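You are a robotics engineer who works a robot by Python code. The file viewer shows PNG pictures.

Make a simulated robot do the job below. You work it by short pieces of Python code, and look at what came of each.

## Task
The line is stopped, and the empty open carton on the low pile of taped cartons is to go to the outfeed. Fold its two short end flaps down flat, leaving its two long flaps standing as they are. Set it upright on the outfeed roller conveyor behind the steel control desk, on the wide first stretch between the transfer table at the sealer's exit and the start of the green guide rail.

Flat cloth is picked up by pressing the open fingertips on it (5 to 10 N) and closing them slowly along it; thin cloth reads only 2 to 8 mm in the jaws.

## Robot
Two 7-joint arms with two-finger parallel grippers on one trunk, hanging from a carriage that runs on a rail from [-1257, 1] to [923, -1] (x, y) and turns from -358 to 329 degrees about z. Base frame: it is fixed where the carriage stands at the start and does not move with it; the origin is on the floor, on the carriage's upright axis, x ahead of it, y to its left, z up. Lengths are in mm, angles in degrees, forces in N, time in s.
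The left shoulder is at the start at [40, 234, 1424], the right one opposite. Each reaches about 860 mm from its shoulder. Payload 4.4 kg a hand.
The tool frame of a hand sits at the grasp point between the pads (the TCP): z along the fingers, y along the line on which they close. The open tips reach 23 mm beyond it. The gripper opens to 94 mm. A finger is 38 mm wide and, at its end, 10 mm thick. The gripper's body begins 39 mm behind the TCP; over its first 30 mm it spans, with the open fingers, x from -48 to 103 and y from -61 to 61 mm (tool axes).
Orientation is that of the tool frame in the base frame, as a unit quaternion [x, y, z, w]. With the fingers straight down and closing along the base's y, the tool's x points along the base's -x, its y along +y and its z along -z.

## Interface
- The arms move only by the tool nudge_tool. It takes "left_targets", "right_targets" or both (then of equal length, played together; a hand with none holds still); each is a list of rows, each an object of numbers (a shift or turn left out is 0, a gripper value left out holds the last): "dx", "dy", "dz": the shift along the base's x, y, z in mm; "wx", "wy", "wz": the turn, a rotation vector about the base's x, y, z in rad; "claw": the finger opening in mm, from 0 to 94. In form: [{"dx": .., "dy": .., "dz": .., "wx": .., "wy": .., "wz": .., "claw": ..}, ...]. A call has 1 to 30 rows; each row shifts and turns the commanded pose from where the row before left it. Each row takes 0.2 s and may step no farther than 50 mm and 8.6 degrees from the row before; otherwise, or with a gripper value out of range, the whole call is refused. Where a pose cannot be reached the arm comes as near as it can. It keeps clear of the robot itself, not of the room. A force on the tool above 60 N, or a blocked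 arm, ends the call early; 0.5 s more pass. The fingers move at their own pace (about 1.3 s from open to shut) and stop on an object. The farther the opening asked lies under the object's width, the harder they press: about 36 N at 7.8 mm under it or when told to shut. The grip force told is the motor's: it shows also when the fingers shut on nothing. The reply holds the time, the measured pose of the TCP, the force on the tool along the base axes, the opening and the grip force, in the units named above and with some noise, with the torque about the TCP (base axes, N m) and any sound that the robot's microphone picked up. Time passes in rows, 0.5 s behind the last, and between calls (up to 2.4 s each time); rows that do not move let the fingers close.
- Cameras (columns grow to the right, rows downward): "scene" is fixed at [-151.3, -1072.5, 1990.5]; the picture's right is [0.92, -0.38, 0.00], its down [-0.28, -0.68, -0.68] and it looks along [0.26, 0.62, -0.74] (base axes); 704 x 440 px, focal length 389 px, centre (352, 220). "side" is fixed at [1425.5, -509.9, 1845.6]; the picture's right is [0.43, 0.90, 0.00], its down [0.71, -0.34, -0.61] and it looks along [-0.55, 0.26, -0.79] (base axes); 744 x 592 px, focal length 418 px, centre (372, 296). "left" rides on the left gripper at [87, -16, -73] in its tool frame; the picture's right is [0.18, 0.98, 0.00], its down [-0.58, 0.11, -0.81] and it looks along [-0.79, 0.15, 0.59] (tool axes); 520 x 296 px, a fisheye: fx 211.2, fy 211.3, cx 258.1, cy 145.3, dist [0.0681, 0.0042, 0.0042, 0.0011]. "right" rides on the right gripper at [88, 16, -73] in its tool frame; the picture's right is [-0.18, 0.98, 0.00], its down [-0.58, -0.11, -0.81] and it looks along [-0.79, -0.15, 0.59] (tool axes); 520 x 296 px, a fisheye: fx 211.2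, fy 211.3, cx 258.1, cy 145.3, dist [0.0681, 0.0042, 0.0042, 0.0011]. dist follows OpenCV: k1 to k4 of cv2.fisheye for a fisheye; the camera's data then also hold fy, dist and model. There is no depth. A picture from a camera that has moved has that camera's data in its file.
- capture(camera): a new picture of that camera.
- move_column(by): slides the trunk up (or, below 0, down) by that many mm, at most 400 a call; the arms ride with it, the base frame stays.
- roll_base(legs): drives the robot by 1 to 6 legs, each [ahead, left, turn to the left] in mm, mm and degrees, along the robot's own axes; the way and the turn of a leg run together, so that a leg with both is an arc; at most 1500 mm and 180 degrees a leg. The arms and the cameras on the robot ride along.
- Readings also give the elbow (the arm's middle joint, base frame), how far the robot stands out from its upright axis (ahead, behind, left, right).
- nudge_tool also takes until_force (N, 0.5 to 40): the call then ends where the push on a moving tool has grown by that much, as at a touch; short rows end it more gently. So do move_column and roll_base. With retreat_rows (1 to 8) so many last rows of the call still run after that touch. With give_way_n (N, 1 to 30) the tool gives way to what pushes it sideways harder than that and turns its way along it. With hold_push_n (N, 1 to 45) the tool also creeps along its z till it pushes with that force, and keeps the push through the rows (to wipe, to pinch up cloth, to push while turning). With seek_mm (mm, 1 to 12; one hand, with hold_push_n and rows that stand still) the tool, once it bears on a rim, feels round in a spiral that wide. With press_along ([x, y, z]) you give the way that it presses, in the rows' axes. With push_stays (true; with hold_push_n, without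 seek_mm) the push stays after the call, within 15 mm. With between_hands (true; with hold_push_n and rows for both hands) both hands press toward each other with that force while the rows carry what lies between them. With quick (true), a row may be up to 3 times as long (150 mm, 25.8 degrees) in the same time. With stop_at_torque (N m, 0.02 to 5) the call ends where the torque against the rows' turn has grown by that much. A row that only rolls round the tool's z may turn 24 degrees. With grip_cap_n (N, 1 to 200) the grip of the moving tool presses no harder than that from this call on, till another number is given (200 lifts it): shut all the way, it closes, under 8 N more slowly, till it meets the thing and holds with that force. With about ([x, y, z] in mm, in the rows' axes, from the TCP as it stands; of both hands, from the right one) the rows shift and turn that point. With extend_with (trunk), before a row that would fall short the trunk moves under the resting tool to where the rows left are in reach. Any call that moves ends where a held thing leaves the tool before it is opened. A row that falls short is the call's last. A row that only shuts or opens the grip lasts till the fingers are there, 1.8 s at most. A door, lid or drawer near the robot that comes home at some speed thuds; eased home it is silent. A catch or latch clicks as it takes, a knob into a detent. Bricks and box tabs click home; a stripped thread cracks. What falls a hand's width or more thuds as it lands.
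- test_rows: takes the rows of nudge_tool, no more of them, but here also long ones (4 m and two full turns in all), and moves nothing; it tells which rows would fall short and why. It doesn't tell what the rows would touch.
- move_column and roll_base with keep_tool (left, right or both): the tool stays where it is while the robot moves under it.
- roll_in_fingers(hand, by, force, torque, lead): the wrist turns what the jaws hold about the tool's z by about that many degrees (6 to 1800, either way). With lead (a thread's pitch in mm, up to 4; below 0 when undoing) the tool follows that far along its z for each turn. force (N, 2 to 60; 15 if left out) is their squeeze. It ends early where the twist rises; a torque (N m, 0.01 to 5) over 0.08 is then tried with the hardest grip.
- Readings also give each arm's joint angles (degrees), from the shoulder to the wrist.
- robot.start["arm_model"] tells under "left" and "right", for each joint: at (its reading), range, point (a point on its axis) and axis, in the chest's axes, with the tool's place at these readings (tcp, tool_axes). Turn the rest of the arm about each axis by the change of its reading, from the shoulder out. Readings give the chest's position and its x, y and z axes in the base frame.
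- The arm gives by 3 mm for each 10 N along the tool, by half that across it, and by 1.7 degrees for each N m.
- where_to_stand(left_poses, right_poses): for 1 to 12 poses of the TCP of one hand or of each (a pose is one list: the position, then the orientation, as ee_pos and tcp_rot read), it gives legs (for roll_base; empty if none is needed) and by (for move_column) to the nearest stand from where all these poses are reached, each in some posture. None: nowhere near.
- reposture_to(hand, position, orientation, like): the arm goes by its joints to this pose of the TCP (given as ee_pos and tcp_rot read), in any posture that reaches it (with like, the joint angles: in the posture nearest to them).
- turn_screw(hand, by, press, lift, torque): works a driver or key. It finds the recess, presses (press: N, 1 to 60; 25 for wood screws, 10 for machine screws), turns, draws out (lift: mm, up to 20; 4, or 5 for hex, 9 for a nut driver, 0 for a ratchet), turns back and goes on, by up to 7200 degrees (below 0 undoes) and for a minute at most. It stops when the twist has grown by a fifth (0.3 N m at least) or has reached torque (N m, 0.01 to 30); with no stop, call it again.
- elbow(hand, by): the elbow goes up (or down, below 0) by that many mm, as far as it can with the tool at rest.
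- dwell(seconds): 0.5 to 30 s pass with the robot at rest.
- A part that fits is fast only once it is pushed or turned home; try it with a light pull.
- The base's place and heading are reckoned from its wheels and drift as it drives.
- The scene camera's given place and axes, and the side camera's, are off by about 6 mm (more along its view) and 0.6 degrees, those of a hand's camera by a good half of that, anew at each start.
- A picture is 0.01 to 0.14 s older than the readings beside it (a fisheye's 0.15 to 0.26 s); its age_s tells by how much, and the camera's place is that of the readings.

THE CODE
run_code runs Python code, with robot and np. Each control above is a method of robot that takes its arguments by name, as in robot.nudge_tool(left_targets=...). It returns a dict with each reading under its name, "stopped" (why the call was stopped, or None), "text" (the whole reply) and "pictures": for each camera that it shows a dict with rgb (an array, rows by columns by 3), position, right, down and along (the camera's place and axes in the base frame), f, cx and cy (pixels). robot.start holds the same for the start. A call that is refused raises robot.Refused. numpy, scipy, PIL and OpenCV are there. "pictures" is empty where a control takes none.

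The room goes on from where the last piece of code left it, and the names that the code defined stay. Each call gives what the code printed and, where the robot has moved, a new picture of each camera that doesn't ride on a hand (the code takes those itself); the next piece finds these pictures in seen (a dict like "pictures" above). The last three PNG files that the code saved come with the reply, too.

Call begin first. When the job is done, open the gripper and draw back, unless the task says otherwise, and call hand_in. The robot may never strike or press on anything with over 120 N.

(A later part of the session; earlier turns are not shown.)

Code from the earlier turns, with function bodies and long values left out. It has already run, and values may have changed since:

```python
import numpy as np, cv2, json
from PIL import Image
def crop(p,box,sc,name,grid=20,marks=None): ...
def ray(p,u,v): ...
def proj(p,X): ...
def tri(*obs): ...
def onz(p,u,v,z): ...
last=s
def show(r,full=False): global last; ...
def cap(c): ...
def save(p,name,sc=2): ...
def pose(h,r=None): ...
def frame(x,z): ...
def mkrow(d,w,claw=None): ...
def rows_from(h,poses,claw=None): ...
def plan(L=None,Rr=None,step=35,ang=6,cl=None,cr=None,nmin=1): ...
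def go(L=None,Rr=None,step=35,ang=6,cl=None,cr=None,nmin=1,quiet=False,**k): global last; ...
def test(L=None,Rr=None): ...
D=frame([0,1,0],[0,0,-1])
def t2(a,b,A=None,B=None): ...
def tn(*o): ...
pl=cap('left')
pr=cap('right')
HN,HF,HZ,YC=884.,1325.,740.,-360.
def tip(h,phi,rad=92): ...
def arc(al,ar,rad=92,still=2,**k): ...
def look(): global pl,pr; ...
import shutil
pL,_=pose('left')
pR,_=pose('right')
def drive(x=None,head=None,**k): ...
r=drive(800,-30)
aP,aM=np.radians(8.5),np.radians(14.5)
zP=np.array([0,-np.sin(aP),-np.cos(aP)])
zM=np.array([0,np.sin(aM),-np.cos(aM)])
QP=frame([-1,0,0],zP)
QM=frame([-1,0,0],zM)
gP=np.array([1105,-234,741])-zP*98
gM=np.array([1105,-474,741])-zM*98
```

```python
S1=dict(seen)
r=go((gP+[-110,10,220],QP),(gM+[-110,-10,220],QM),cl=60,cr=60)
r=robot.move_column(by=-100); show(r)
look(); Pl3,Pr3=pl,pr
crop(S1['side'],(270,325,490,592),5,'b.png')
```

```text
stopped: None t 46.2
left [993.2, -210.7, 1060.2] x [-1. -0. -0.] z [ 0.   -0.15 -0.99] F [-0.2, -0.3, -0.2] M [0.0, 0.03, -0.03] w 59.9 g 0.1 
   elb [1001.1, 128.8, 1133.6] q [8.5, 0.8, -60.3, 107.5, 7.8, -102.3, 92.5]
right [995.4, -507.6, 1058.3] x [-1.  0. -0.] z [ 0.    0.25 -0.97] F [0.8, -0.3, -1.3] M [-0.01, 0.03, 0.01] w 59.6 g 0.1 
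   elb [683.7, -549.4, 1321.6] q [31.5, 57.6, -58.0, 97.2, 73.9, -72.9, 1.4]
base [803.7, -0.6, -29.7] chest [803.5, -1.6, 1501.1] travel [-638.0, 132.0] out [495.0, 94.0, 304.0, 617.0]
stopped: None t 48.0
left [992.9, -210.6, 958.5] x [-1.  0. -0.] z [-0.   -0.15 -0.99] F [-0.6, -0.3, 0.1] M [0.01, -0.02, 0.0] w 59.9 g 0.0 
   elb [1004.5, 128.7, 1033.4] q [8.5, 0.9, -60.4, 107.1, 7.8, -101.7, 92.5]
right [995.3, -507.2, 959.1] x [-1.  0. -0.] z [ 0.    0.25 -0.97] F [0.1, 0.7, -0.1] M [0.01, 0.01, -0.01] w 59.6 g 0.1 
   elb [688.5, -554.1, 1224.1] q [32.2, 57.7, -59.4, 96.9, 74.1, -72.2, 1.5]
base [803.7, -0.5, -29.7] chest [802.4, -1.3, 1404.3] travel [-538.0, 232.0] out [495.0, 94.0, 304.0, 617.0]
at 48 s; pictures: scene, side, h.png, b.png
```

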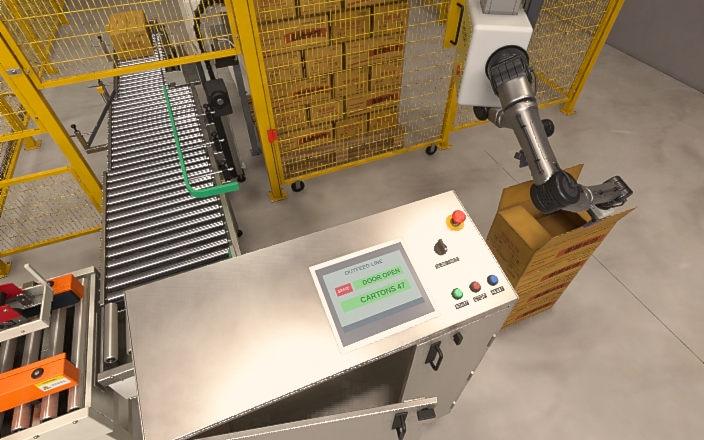

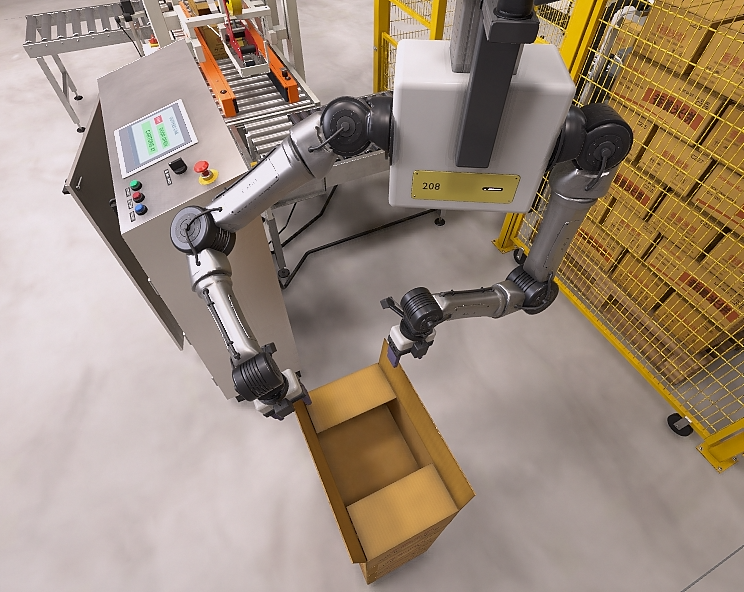

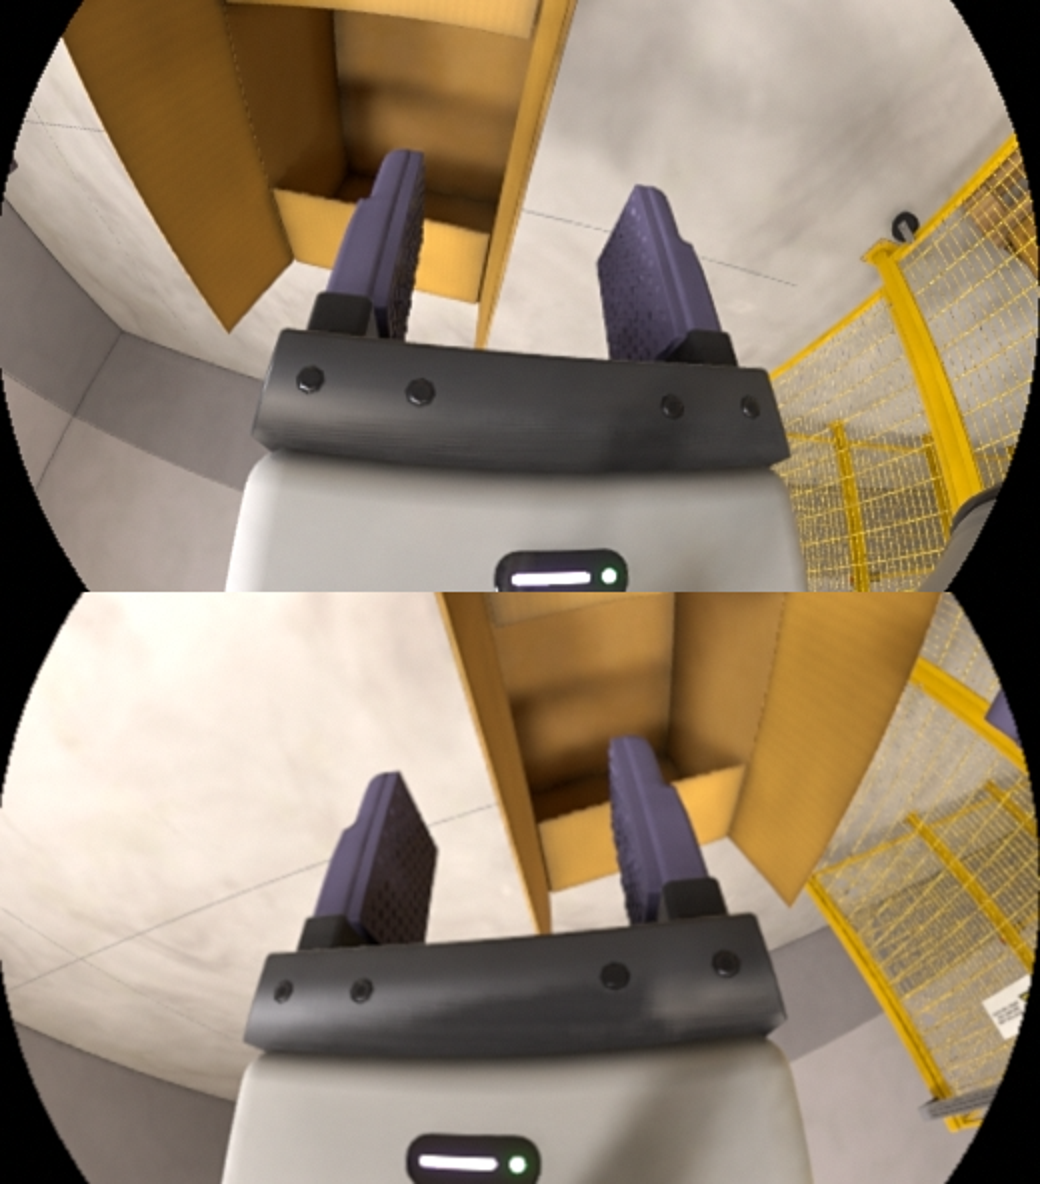

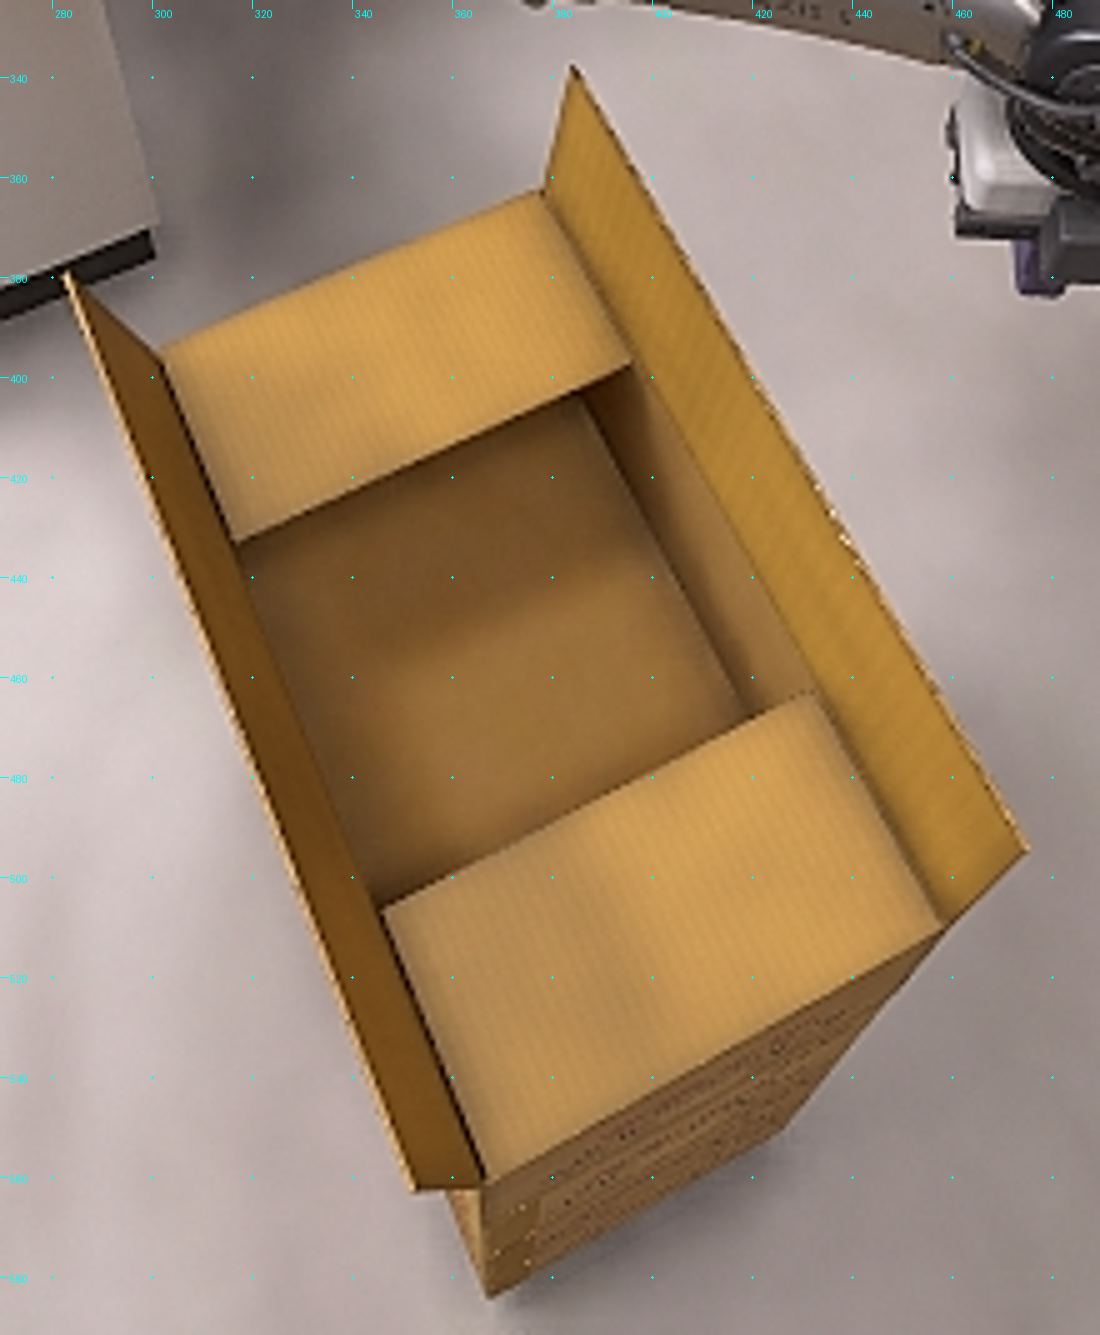

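```python
print('hinge far -',tn((pl,(293,260)),(pr,(551,300))))
print('hinge far +',tn((pl,(478,302)),(pr,(729,244))))
print('inner -',tn((pl,(273,187)),(pr,(537,232))))
print('inner +',tn((pl,(489,235)),(pr,(745,171))))
def o2(p,a,z): return onz(p,a[0]/2-.25,a[1]/2-.25,z)
print('long- from left',[o2(pl,a,857) for a in [(230,332),(64,38)]],' from right',[o2(pr,a,857) for a in [(540,338),(488,178),(439,2)]])
print('long+ from right',[o2(pr,a,860) for a in [(791,314),(938,2)]],' from left',[o2(pl,a,860) for a in [(484,345),(520,180),(568,2)]])
aM=np.radians(16.5);zM=np.array([0,np.sin(aM),-np.cos(aM)]);QM=frame([-1,0,0],zM)
gM=np.array([1105,-474,741])-zM*98
test((gP-zP*70,QP),(gM-zM*70,QM))
r=go((gP-zP*70,QP),(gM-zM*70,QM),step=20)
look()
```

```text
hinge far - (array([1327.4, -472.8,  742.5]), [1.6, 1.6])
hinge far + (array([1325.5, -229.3,  743.8]), [1.5, 1.5])
inner - (array([1209.9, -471.9,  739.1]), [0.2, 0.2])
inner + (array([1208.2, -231.7,  741.7]), [0.1, 0.1])
long- from left [array([1340.6, -508.1,  857. ]), array([ 991. , -514.4,  857. ])]  from right [array([1207.1, -502.8,  857. ]), array([1039.6, -505.7,  857. ]), array([ 949.6, -504. ,  857. ])]
long+ from right [array([1342.3, -203.7,  860. ]), array([ 981.6, -200.8,  860. ])]  from left [array([1214.4, -212.4,  860. ]), array([1040.3, -215.7,  860. ]), array([ 949. , -214.7,  860. ])]
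every row is in reach
stopped: None t 49.8
left [1107.1, -209.9, 907.8] x [-1. -0. -0.] z [ 0.   -0.14 -0.99] F [0.5, -0.4, -0.4] M [-0.01, 0.01, 0.05] w 59.9 g 0.1 
   elb [1057.6, 138.5, 1043.5] q [14.8, 5.6, -52.1, 95.1, 16.1, -91.5, 83.3]
right [1105.6, -522.4, 901.9] x [-1.  0.  0.] z [ 0.    0.28 -0.96] F [0.6, 0.0, 0.9] M [-0.04, -0.03, 0.02] w 59.6 g 0.0 
   elb [804.5, -514.6, 1172.1] q [40.6, 37.9, -60.3, 66.8, 74.1, -74.3, -10.7]
base [803.7, -0.5, -29.7] chest [803.2, -2.2, 1399.7] travel [-538.0, 232.0] out [597.0, 94.0, 316.0, 522.0]
at 50 s; pictures: scene, side, h.png
```

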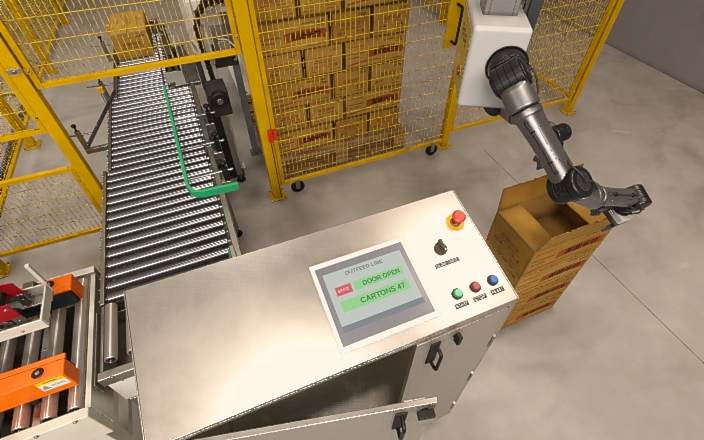

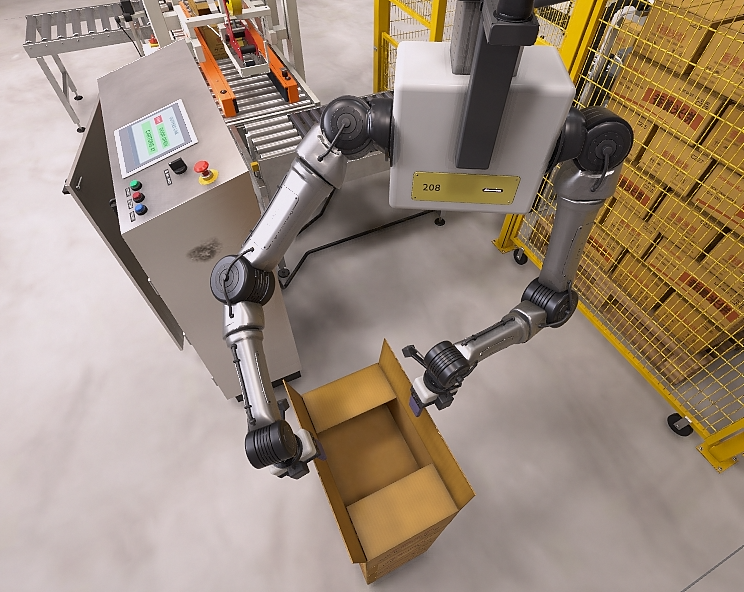

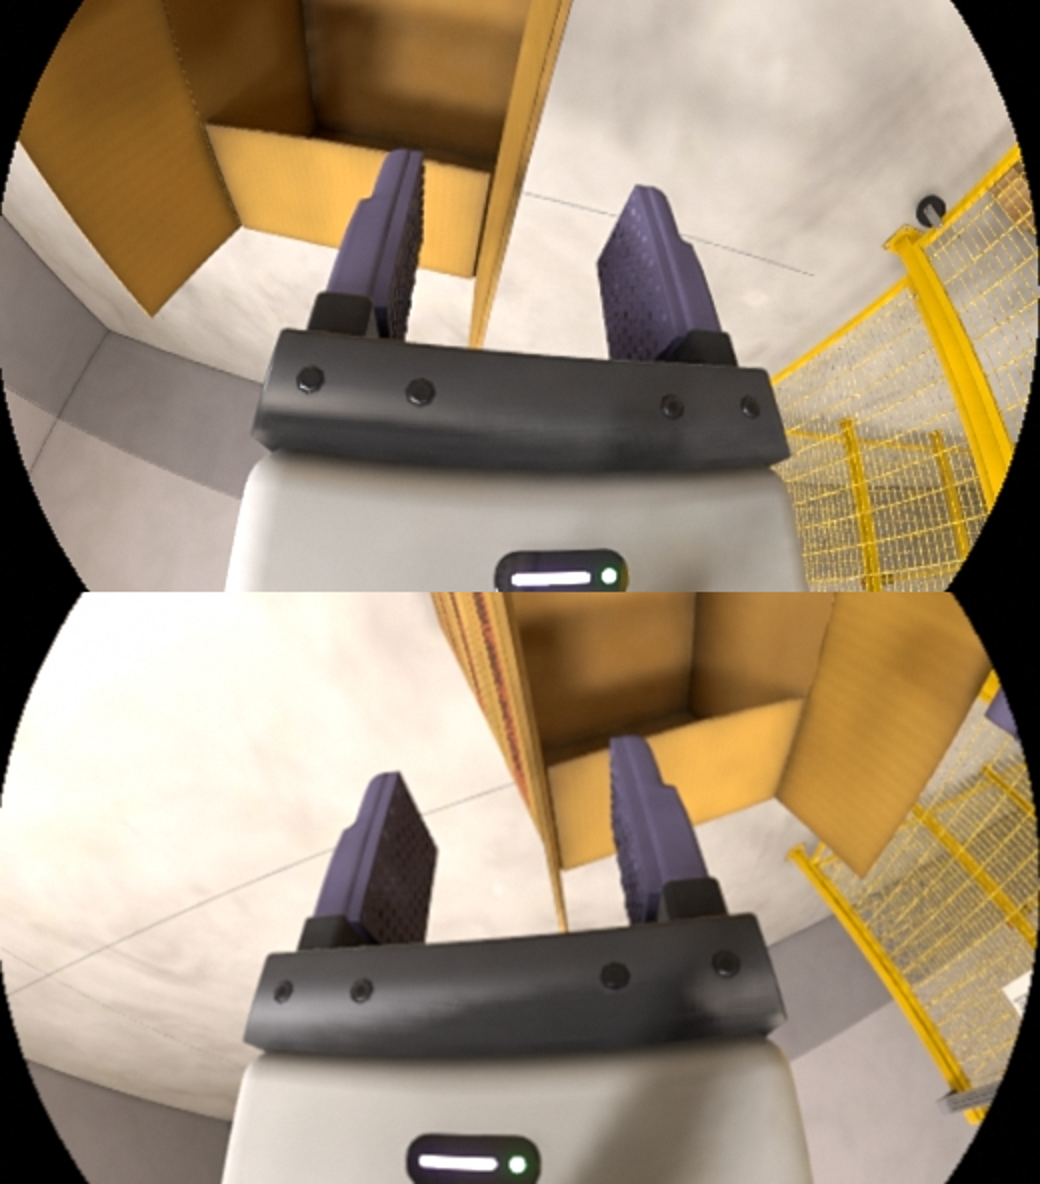

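```python
def line(p,a,b,n=14): return [proj(p,np.array(a)+(np.array(b)-np.array(a))*t) for t in np.linspace(0,1,n)]
def fingermarks(h,p):
    P,Q=pose(h);w=last[h+'_gripper_width']/2
    return [proj(p,P+Q.apply([x,sy*w,23])) for x in (-19,19) for sy in (-1,1)]
def ov(yP=-215,zP_=861,yM=-506,zM_=858):
    for h,p,n in (('left',pl,'a.png'),('right',pr,'b.png')):
        m=line(p,[1010,yP,zP_],[1326,yP,zP_])+line(p,[1010,yM,zM_],[1326,yM,zM_])+fingermarks(h,p)
        crop(p,(60,0,460,190),4,n,marks=m)
ov()
```

```text
at 50 s; pictures: a.png, b.png
```

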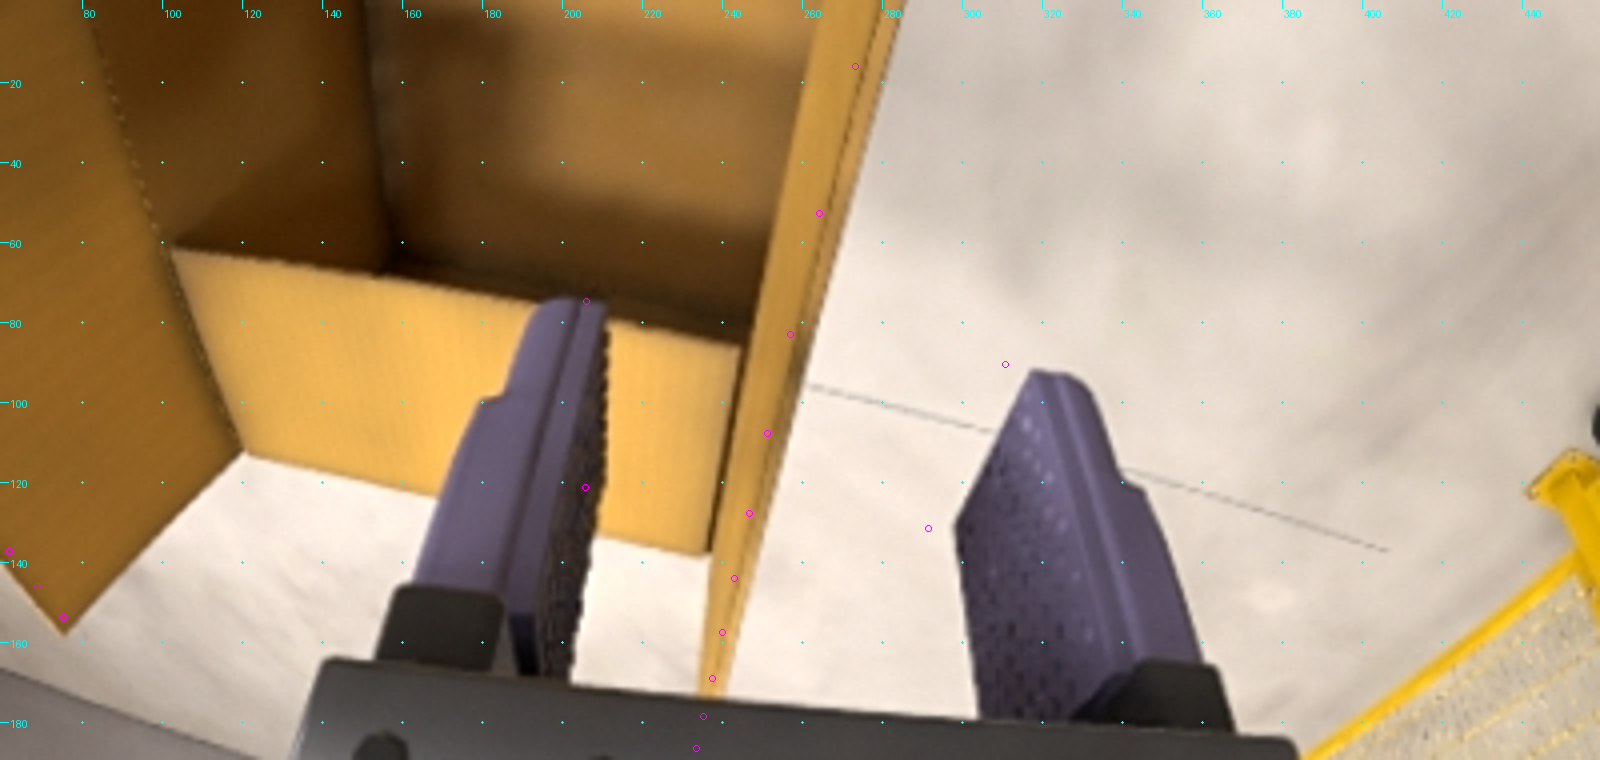

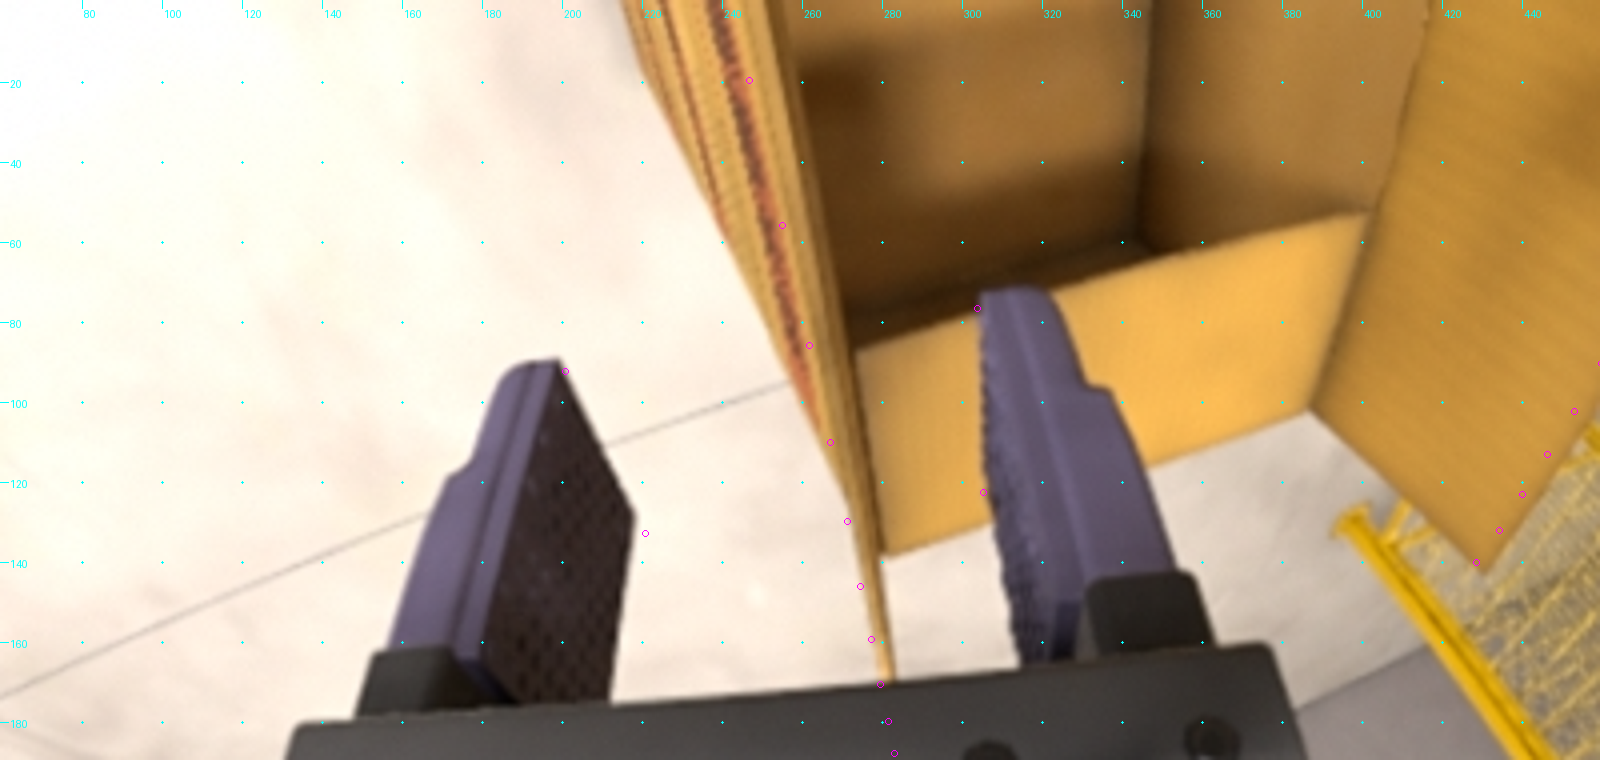

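```python
gM=gM+[0,3,0]
r=go((gP,QP),(gM,QM),step=8,until_force=5)
r=go((gP,QP),(gM,QM),cl=24,cr=24,nmin=6)
ov_=None
pl=cap('left');pr=cap('right');ov()
```

```text
stopped: None t 53.2
left [1102.9, -220.8, 836.3] x [-1.  0. -0.] z [-0.   -0.15 -0.99] F [0.2, -0.5, 0.9] M [-0.01, 0.01, 0.0] w 59.9 g 0.0 
   elb [1045.3, 123.1, 1043.3] q [14.1, 3.0, -52.8, 81.3, 14.4, -79.2, 80.4]
right [1104.5, -498.8, 834.8] x [-1. -0. -0.] z [ 0.    0.28 -0.96] F [-0.5, -0.3, 0.4] M [-0.04, 0.0, 0.0] w 59.6 g 0.1 
   elb [822.6, -481.6, 1145.1] q [37.7, 31.3, -61.0, 56.3, 71.9, -68.0, -15.2]
base [800.9, 0.7, -30.0] chest [803.1, -2.4, 1399.7] travel [-538.0, 232.0] out [583.0, 94.0, 308.0, 484.0]
stopped: None t 55.2
left [1104.9, -217.8, 839.7] x [-1. -0. -0.] z [ 0.   -0.15 -0.99] F [-0.2, -0.3, -0.3] M [0.01, 0.0, -0.05] w 24.1 g 0.0 
   elb [1044.7, 124.8, 1039.4] q [14.0, 3.1, -52.6, 81.8, 14.4, -79.5, 80.7]
right [1104.6, -498.6, 834.8] x [-1. -0. -0.] z [ 0.    0.28 -0.96] F [0.1, -1.2, 0.0] M [-0.01, -0.01, 0.0] w 23.9 g 0.0 
   elb [822.6, -481.6, 1145.1] q [37.6, 31.3, -61.0, 56.4, 71.9, -68.0, -15.2]
base [800.9, 0.7, -30.0] chest [803.2, -2.3, 1399.7] travel [-538.0, 232.0] out [583.0, 94.0, 308.0, 484.0]
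at 55 s; pictures: scene, side, a.png, b.png
```

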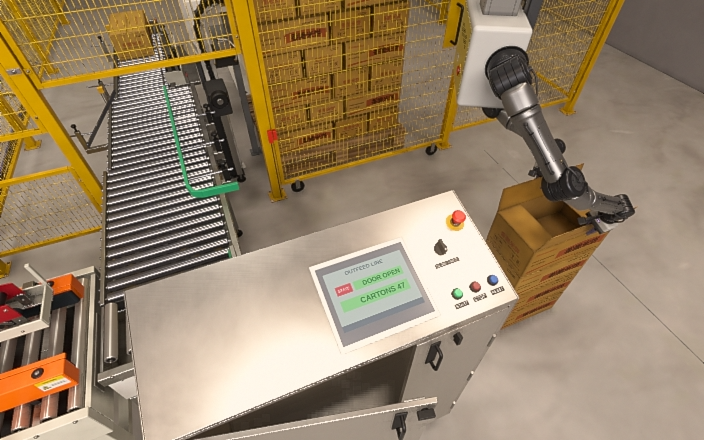

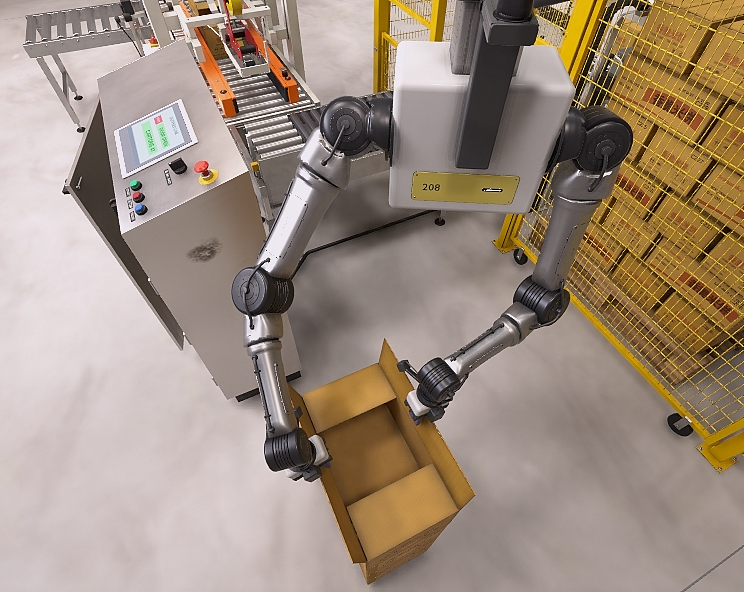

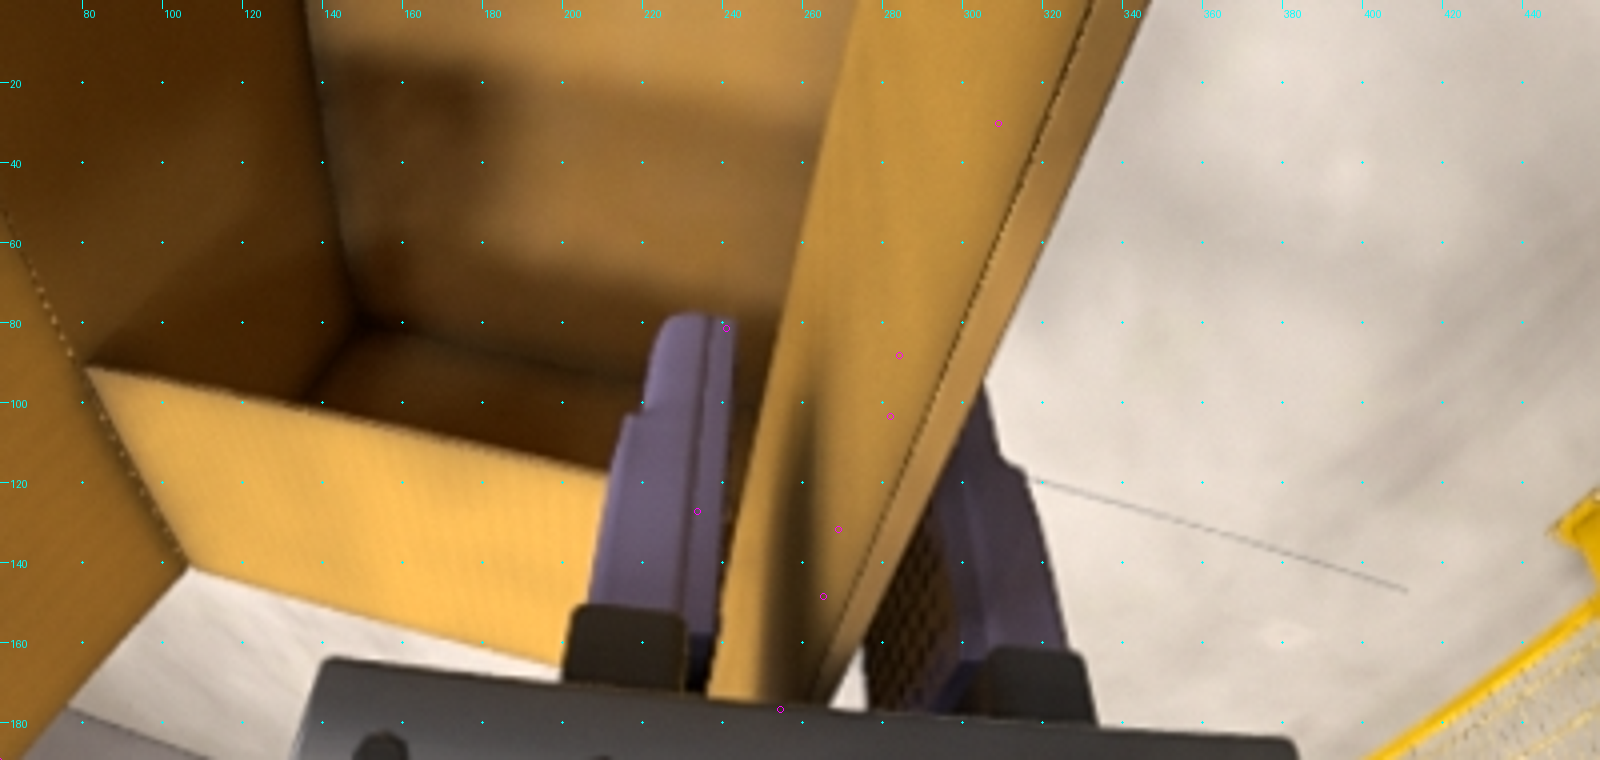

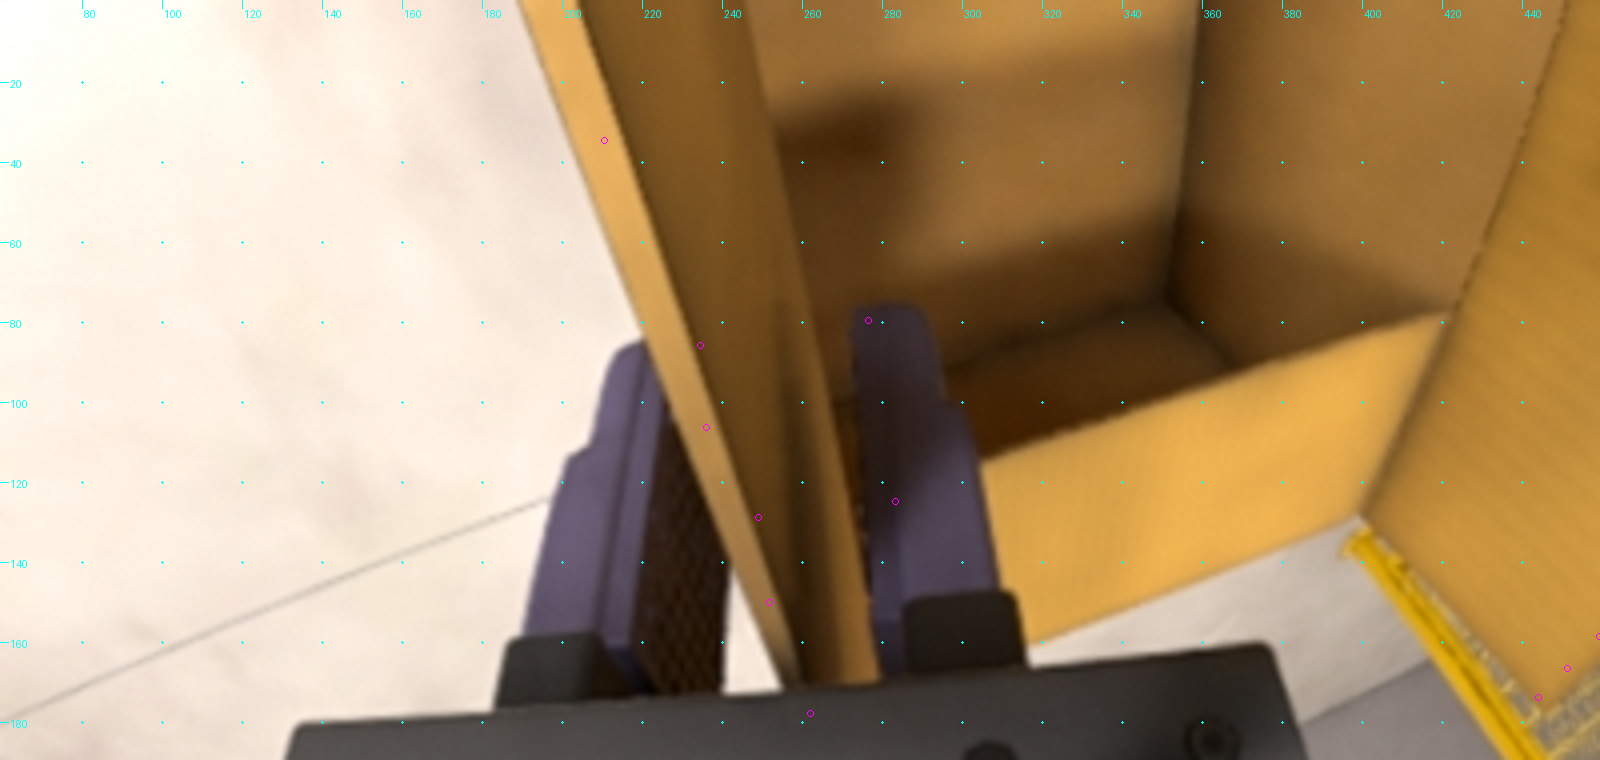

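```python
Z=mkrow([0,0,0],[0,0,0])
def grip(w,n=7,**k):
    rows=[mkrow([0,0,0],[0,0,0],w)]+[Z]*n
    r=robot.nudge_tool(left_targets=rows,right_targets=rows,**k);show(r);return r
def both(d,step=20,still=0,**k):
    d=np.array(d,float);n=max(1,int(np.ceil(np.linalg.norm(d)/step)))
    rows=[mkrow(d/n,[0,0,0])]*n+[Z]*still
    r=robot.nudge_tool(left_targets=rows,right_targets=rows,**k);show(r);return r
r=grip(0,grip_cap_n=25)
G0=r
r=both([0,0,40],step=5,still=5)
look()
```

```text
stopped: None t 58.2
left [1104.8, -216.9, 840.4] x [-1. -0. -0.] z [ 0.   -0.14 -0.99] F [1.7, 3.2, 0.2] M [0.24, -0.1, -0.01] w 2.6 g 22.2 
   elb [1050.0, 125.9, 1043.7] q [14.6, 3.5, -53.6, 81.8, 14.7, -79.9, 81.6]
right [1105.9, -499.9, 835.5] x [-1.   -0.01  0.01] z [-0.01  0.28 -0.96] F [0.4, -3.5, -0.1] M [-0.21, 0.09, 0.07] w 2.9 g 21.5 
   elb [825.4, -479.5, 1144.5] q [37.9, 31.1, -61.1, 55.8, 71.7, -68.3, -15.2]
base [800.9, 0.7, -30.0] chest [803.2, -2.2, 1399.4] travel [-538.0, 232.0] out [585.0, 94.0, 308.0, 482.0]
stopped: None t 60.9
left [1105.3, -216.2, 879.6] x [-1. -0. -0.] z [ 0.   -0.14 -0.99] F [1.0, 3.4, -1.9] M [0.27, -0.08, 0.02] w 2.6 g 22.3 
   elb [1053.7, 128.7, 1043.3] q [14.9, 4.1, -52.8, 88.9, 15.1, -86.9, 82.4]
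right [1105.2, -499.3, 873.5] x [-1.   -0.01  0.01] z [-0.01  0.28 -0.96] F [0.0, -3.3, -0.8] M [-0.27, 0.1, 0.04] w 2.9 g 21.7 
   elb [809.9, -499.0, 1159.6] q [39.3, 35.7, -62.3, 65.5, 72.6, -71.4, -9.4]
base [800.9, 0.7, -30.0] chest [803.1, -2.1, 1399.7] travel [-538.0, 232.0] out [587.0, 94.0, 309.0, 510.0]
at 61 s; pictures: scene, side, h.png
```

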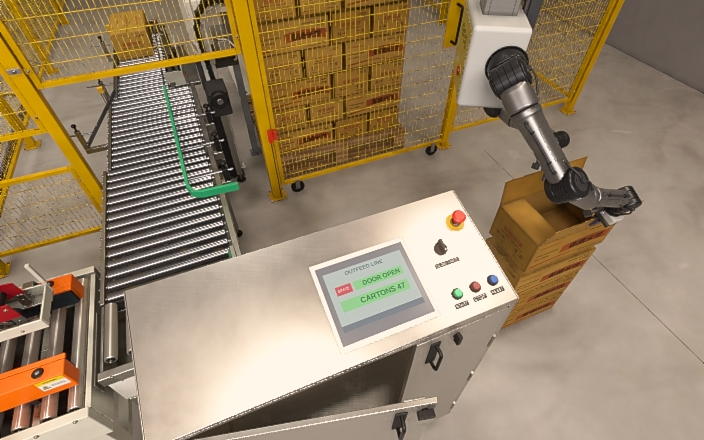

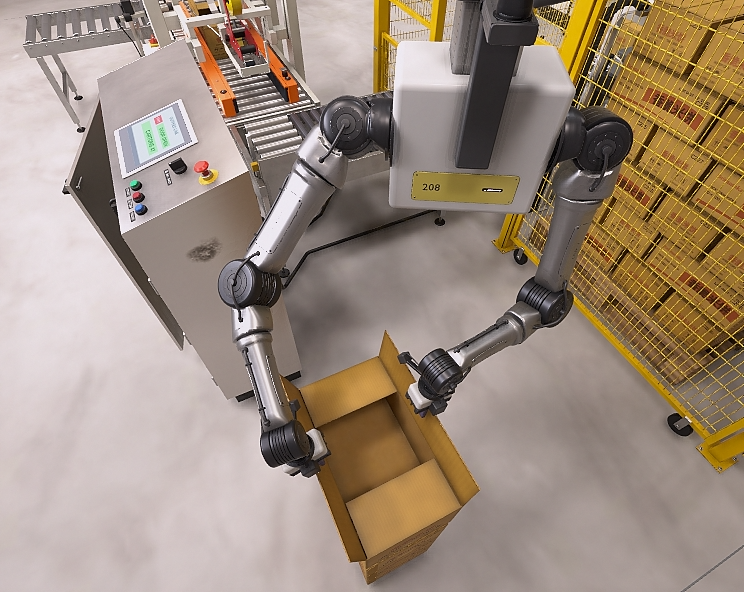

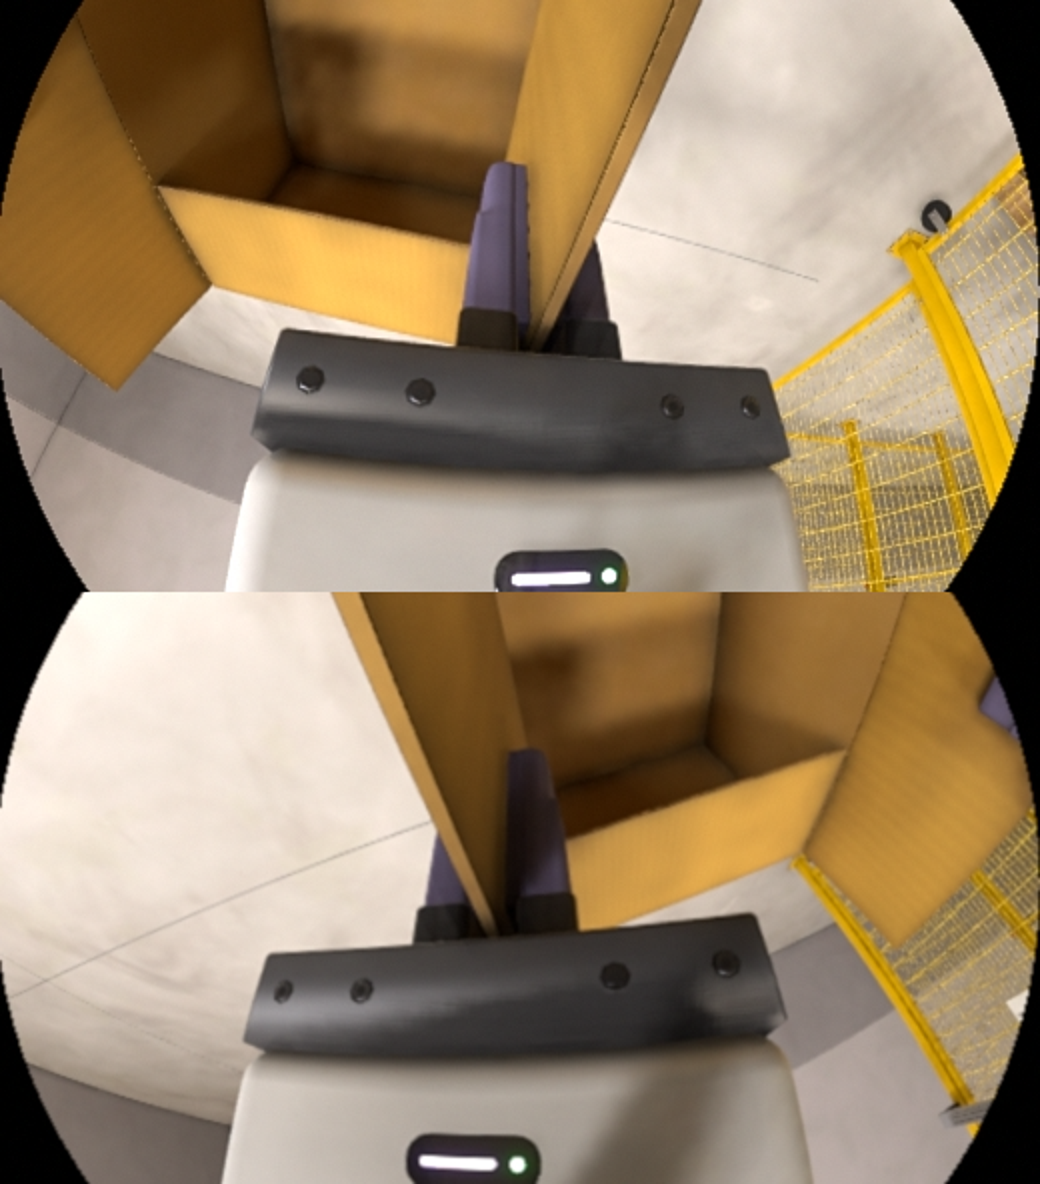

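```python
r=both([0,0,100],step=15)
r=both([0,100,0],step=15)
r=robot.move_column(by=180); show(r)
crop(seen['scene'],(85,160,255,320),8,'a.png',grid=10)
crop(seen['side'],(230,70,450,210),7,'b.png',grid=10)
S2=dict(seen)
```

```text
stopped: None t 62.7
left [1104.9, -216.7, 978.4] x [-1. -0. -0.] z [ 0.   -0.13 -0.99] F [-0.1, 3.8, -0.9] M [0.35, -0.07, -0.03] w 2.6 g 22.6 
   elb [1070.5, 121.1, 1052.6] q [17.8, 3.9, -50.9, 103.5, 17.8, -103.4, 85.4]
right [1104.1, -498.4, 974.4] x [-1.   -0.    0.01] z [-0.01  0.27 -0.96] F [0.2, -2.7, -1.8] M [-0.32, 0.09, 0.03] w 2.9 g 22.1 
   elb [782.9, -533.7, 1198.3] q [42.7, 43.2, -59.4, 82.7, 74.3, -81.0, 0.6]
base [800.9, 0.7, -30.0] chest [803.1, -2.3, 1399.7] travel [-538.0, 232.0] out [589.0, 94.0, 309.0, 553.0]
stopped: None t 64.5
left [1105.1, -116.1, 978.3] x [-1. -0. -0.] z [ 0.   -0.13 -0.99] F [0.3, 4.4, -1.1] M [0.3, -0.13, 0.03] w 2.6 g 21.6 
   elb [1068.3, 215.9, 1043.3] q [9.6, 16.5, -47.9, 119.2, 20.2, -104.5, 85.0]
right [1104.9, -399.3, 973.1] x [-1.   -0.    0.01] z [-0.01  0.27 -0.96] F [0.5, -4.5, -2.1] M [-0.36, 0.11, 0.12] w 2.9 g 22.0 
   elb [792.0, -516.2, 1176.7] q [40.3, 40.2, -63.0, 95.3, 68.8, -80.5, 15.9]
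base [800.9, 0.7, -30.0] chest [803.0, -2.3, 1399.8] travel [-538.0, 232.0] out [542.0, 94.0, 392.0, 537.0]
stopped: None t 67.2
left [1104.8, -115.5, 1158.9] x [-1. -0. -0.] z [ 0.   -0.13 -0.99] F [-0.2, 3.0, -1.9] M [0.31, -0.09, -0.04] w 2.6 g 21.8 
   elb [1067.8, 215.8, 1220.9] q [9.9, 16.6, -48.0, 119.4, 20.5, -104.6, 85.2]
right [1104.5, -398.1, 1153.5] x [-1.   -0.    0.01] z [-0.01  0.27 -0.96] F [0.0, -3.4, -2.2] M [-0.34, 0.1, 0.08] w 2.9 g 21.5 
   elb [792.2, -519.5, 1358.4] q [40.3, 40.3, -62.9, 95.5, 69.0, -80.6, 16.1]
base [800.9, 0.7, -30.0] chest [802.5, -0.2, 1578.5] travel [-718.0, 52.0] out [542.0, 94.0, 393.0, 538.0]
at 67 s; pictures: scene, side, a.png, b.png
```

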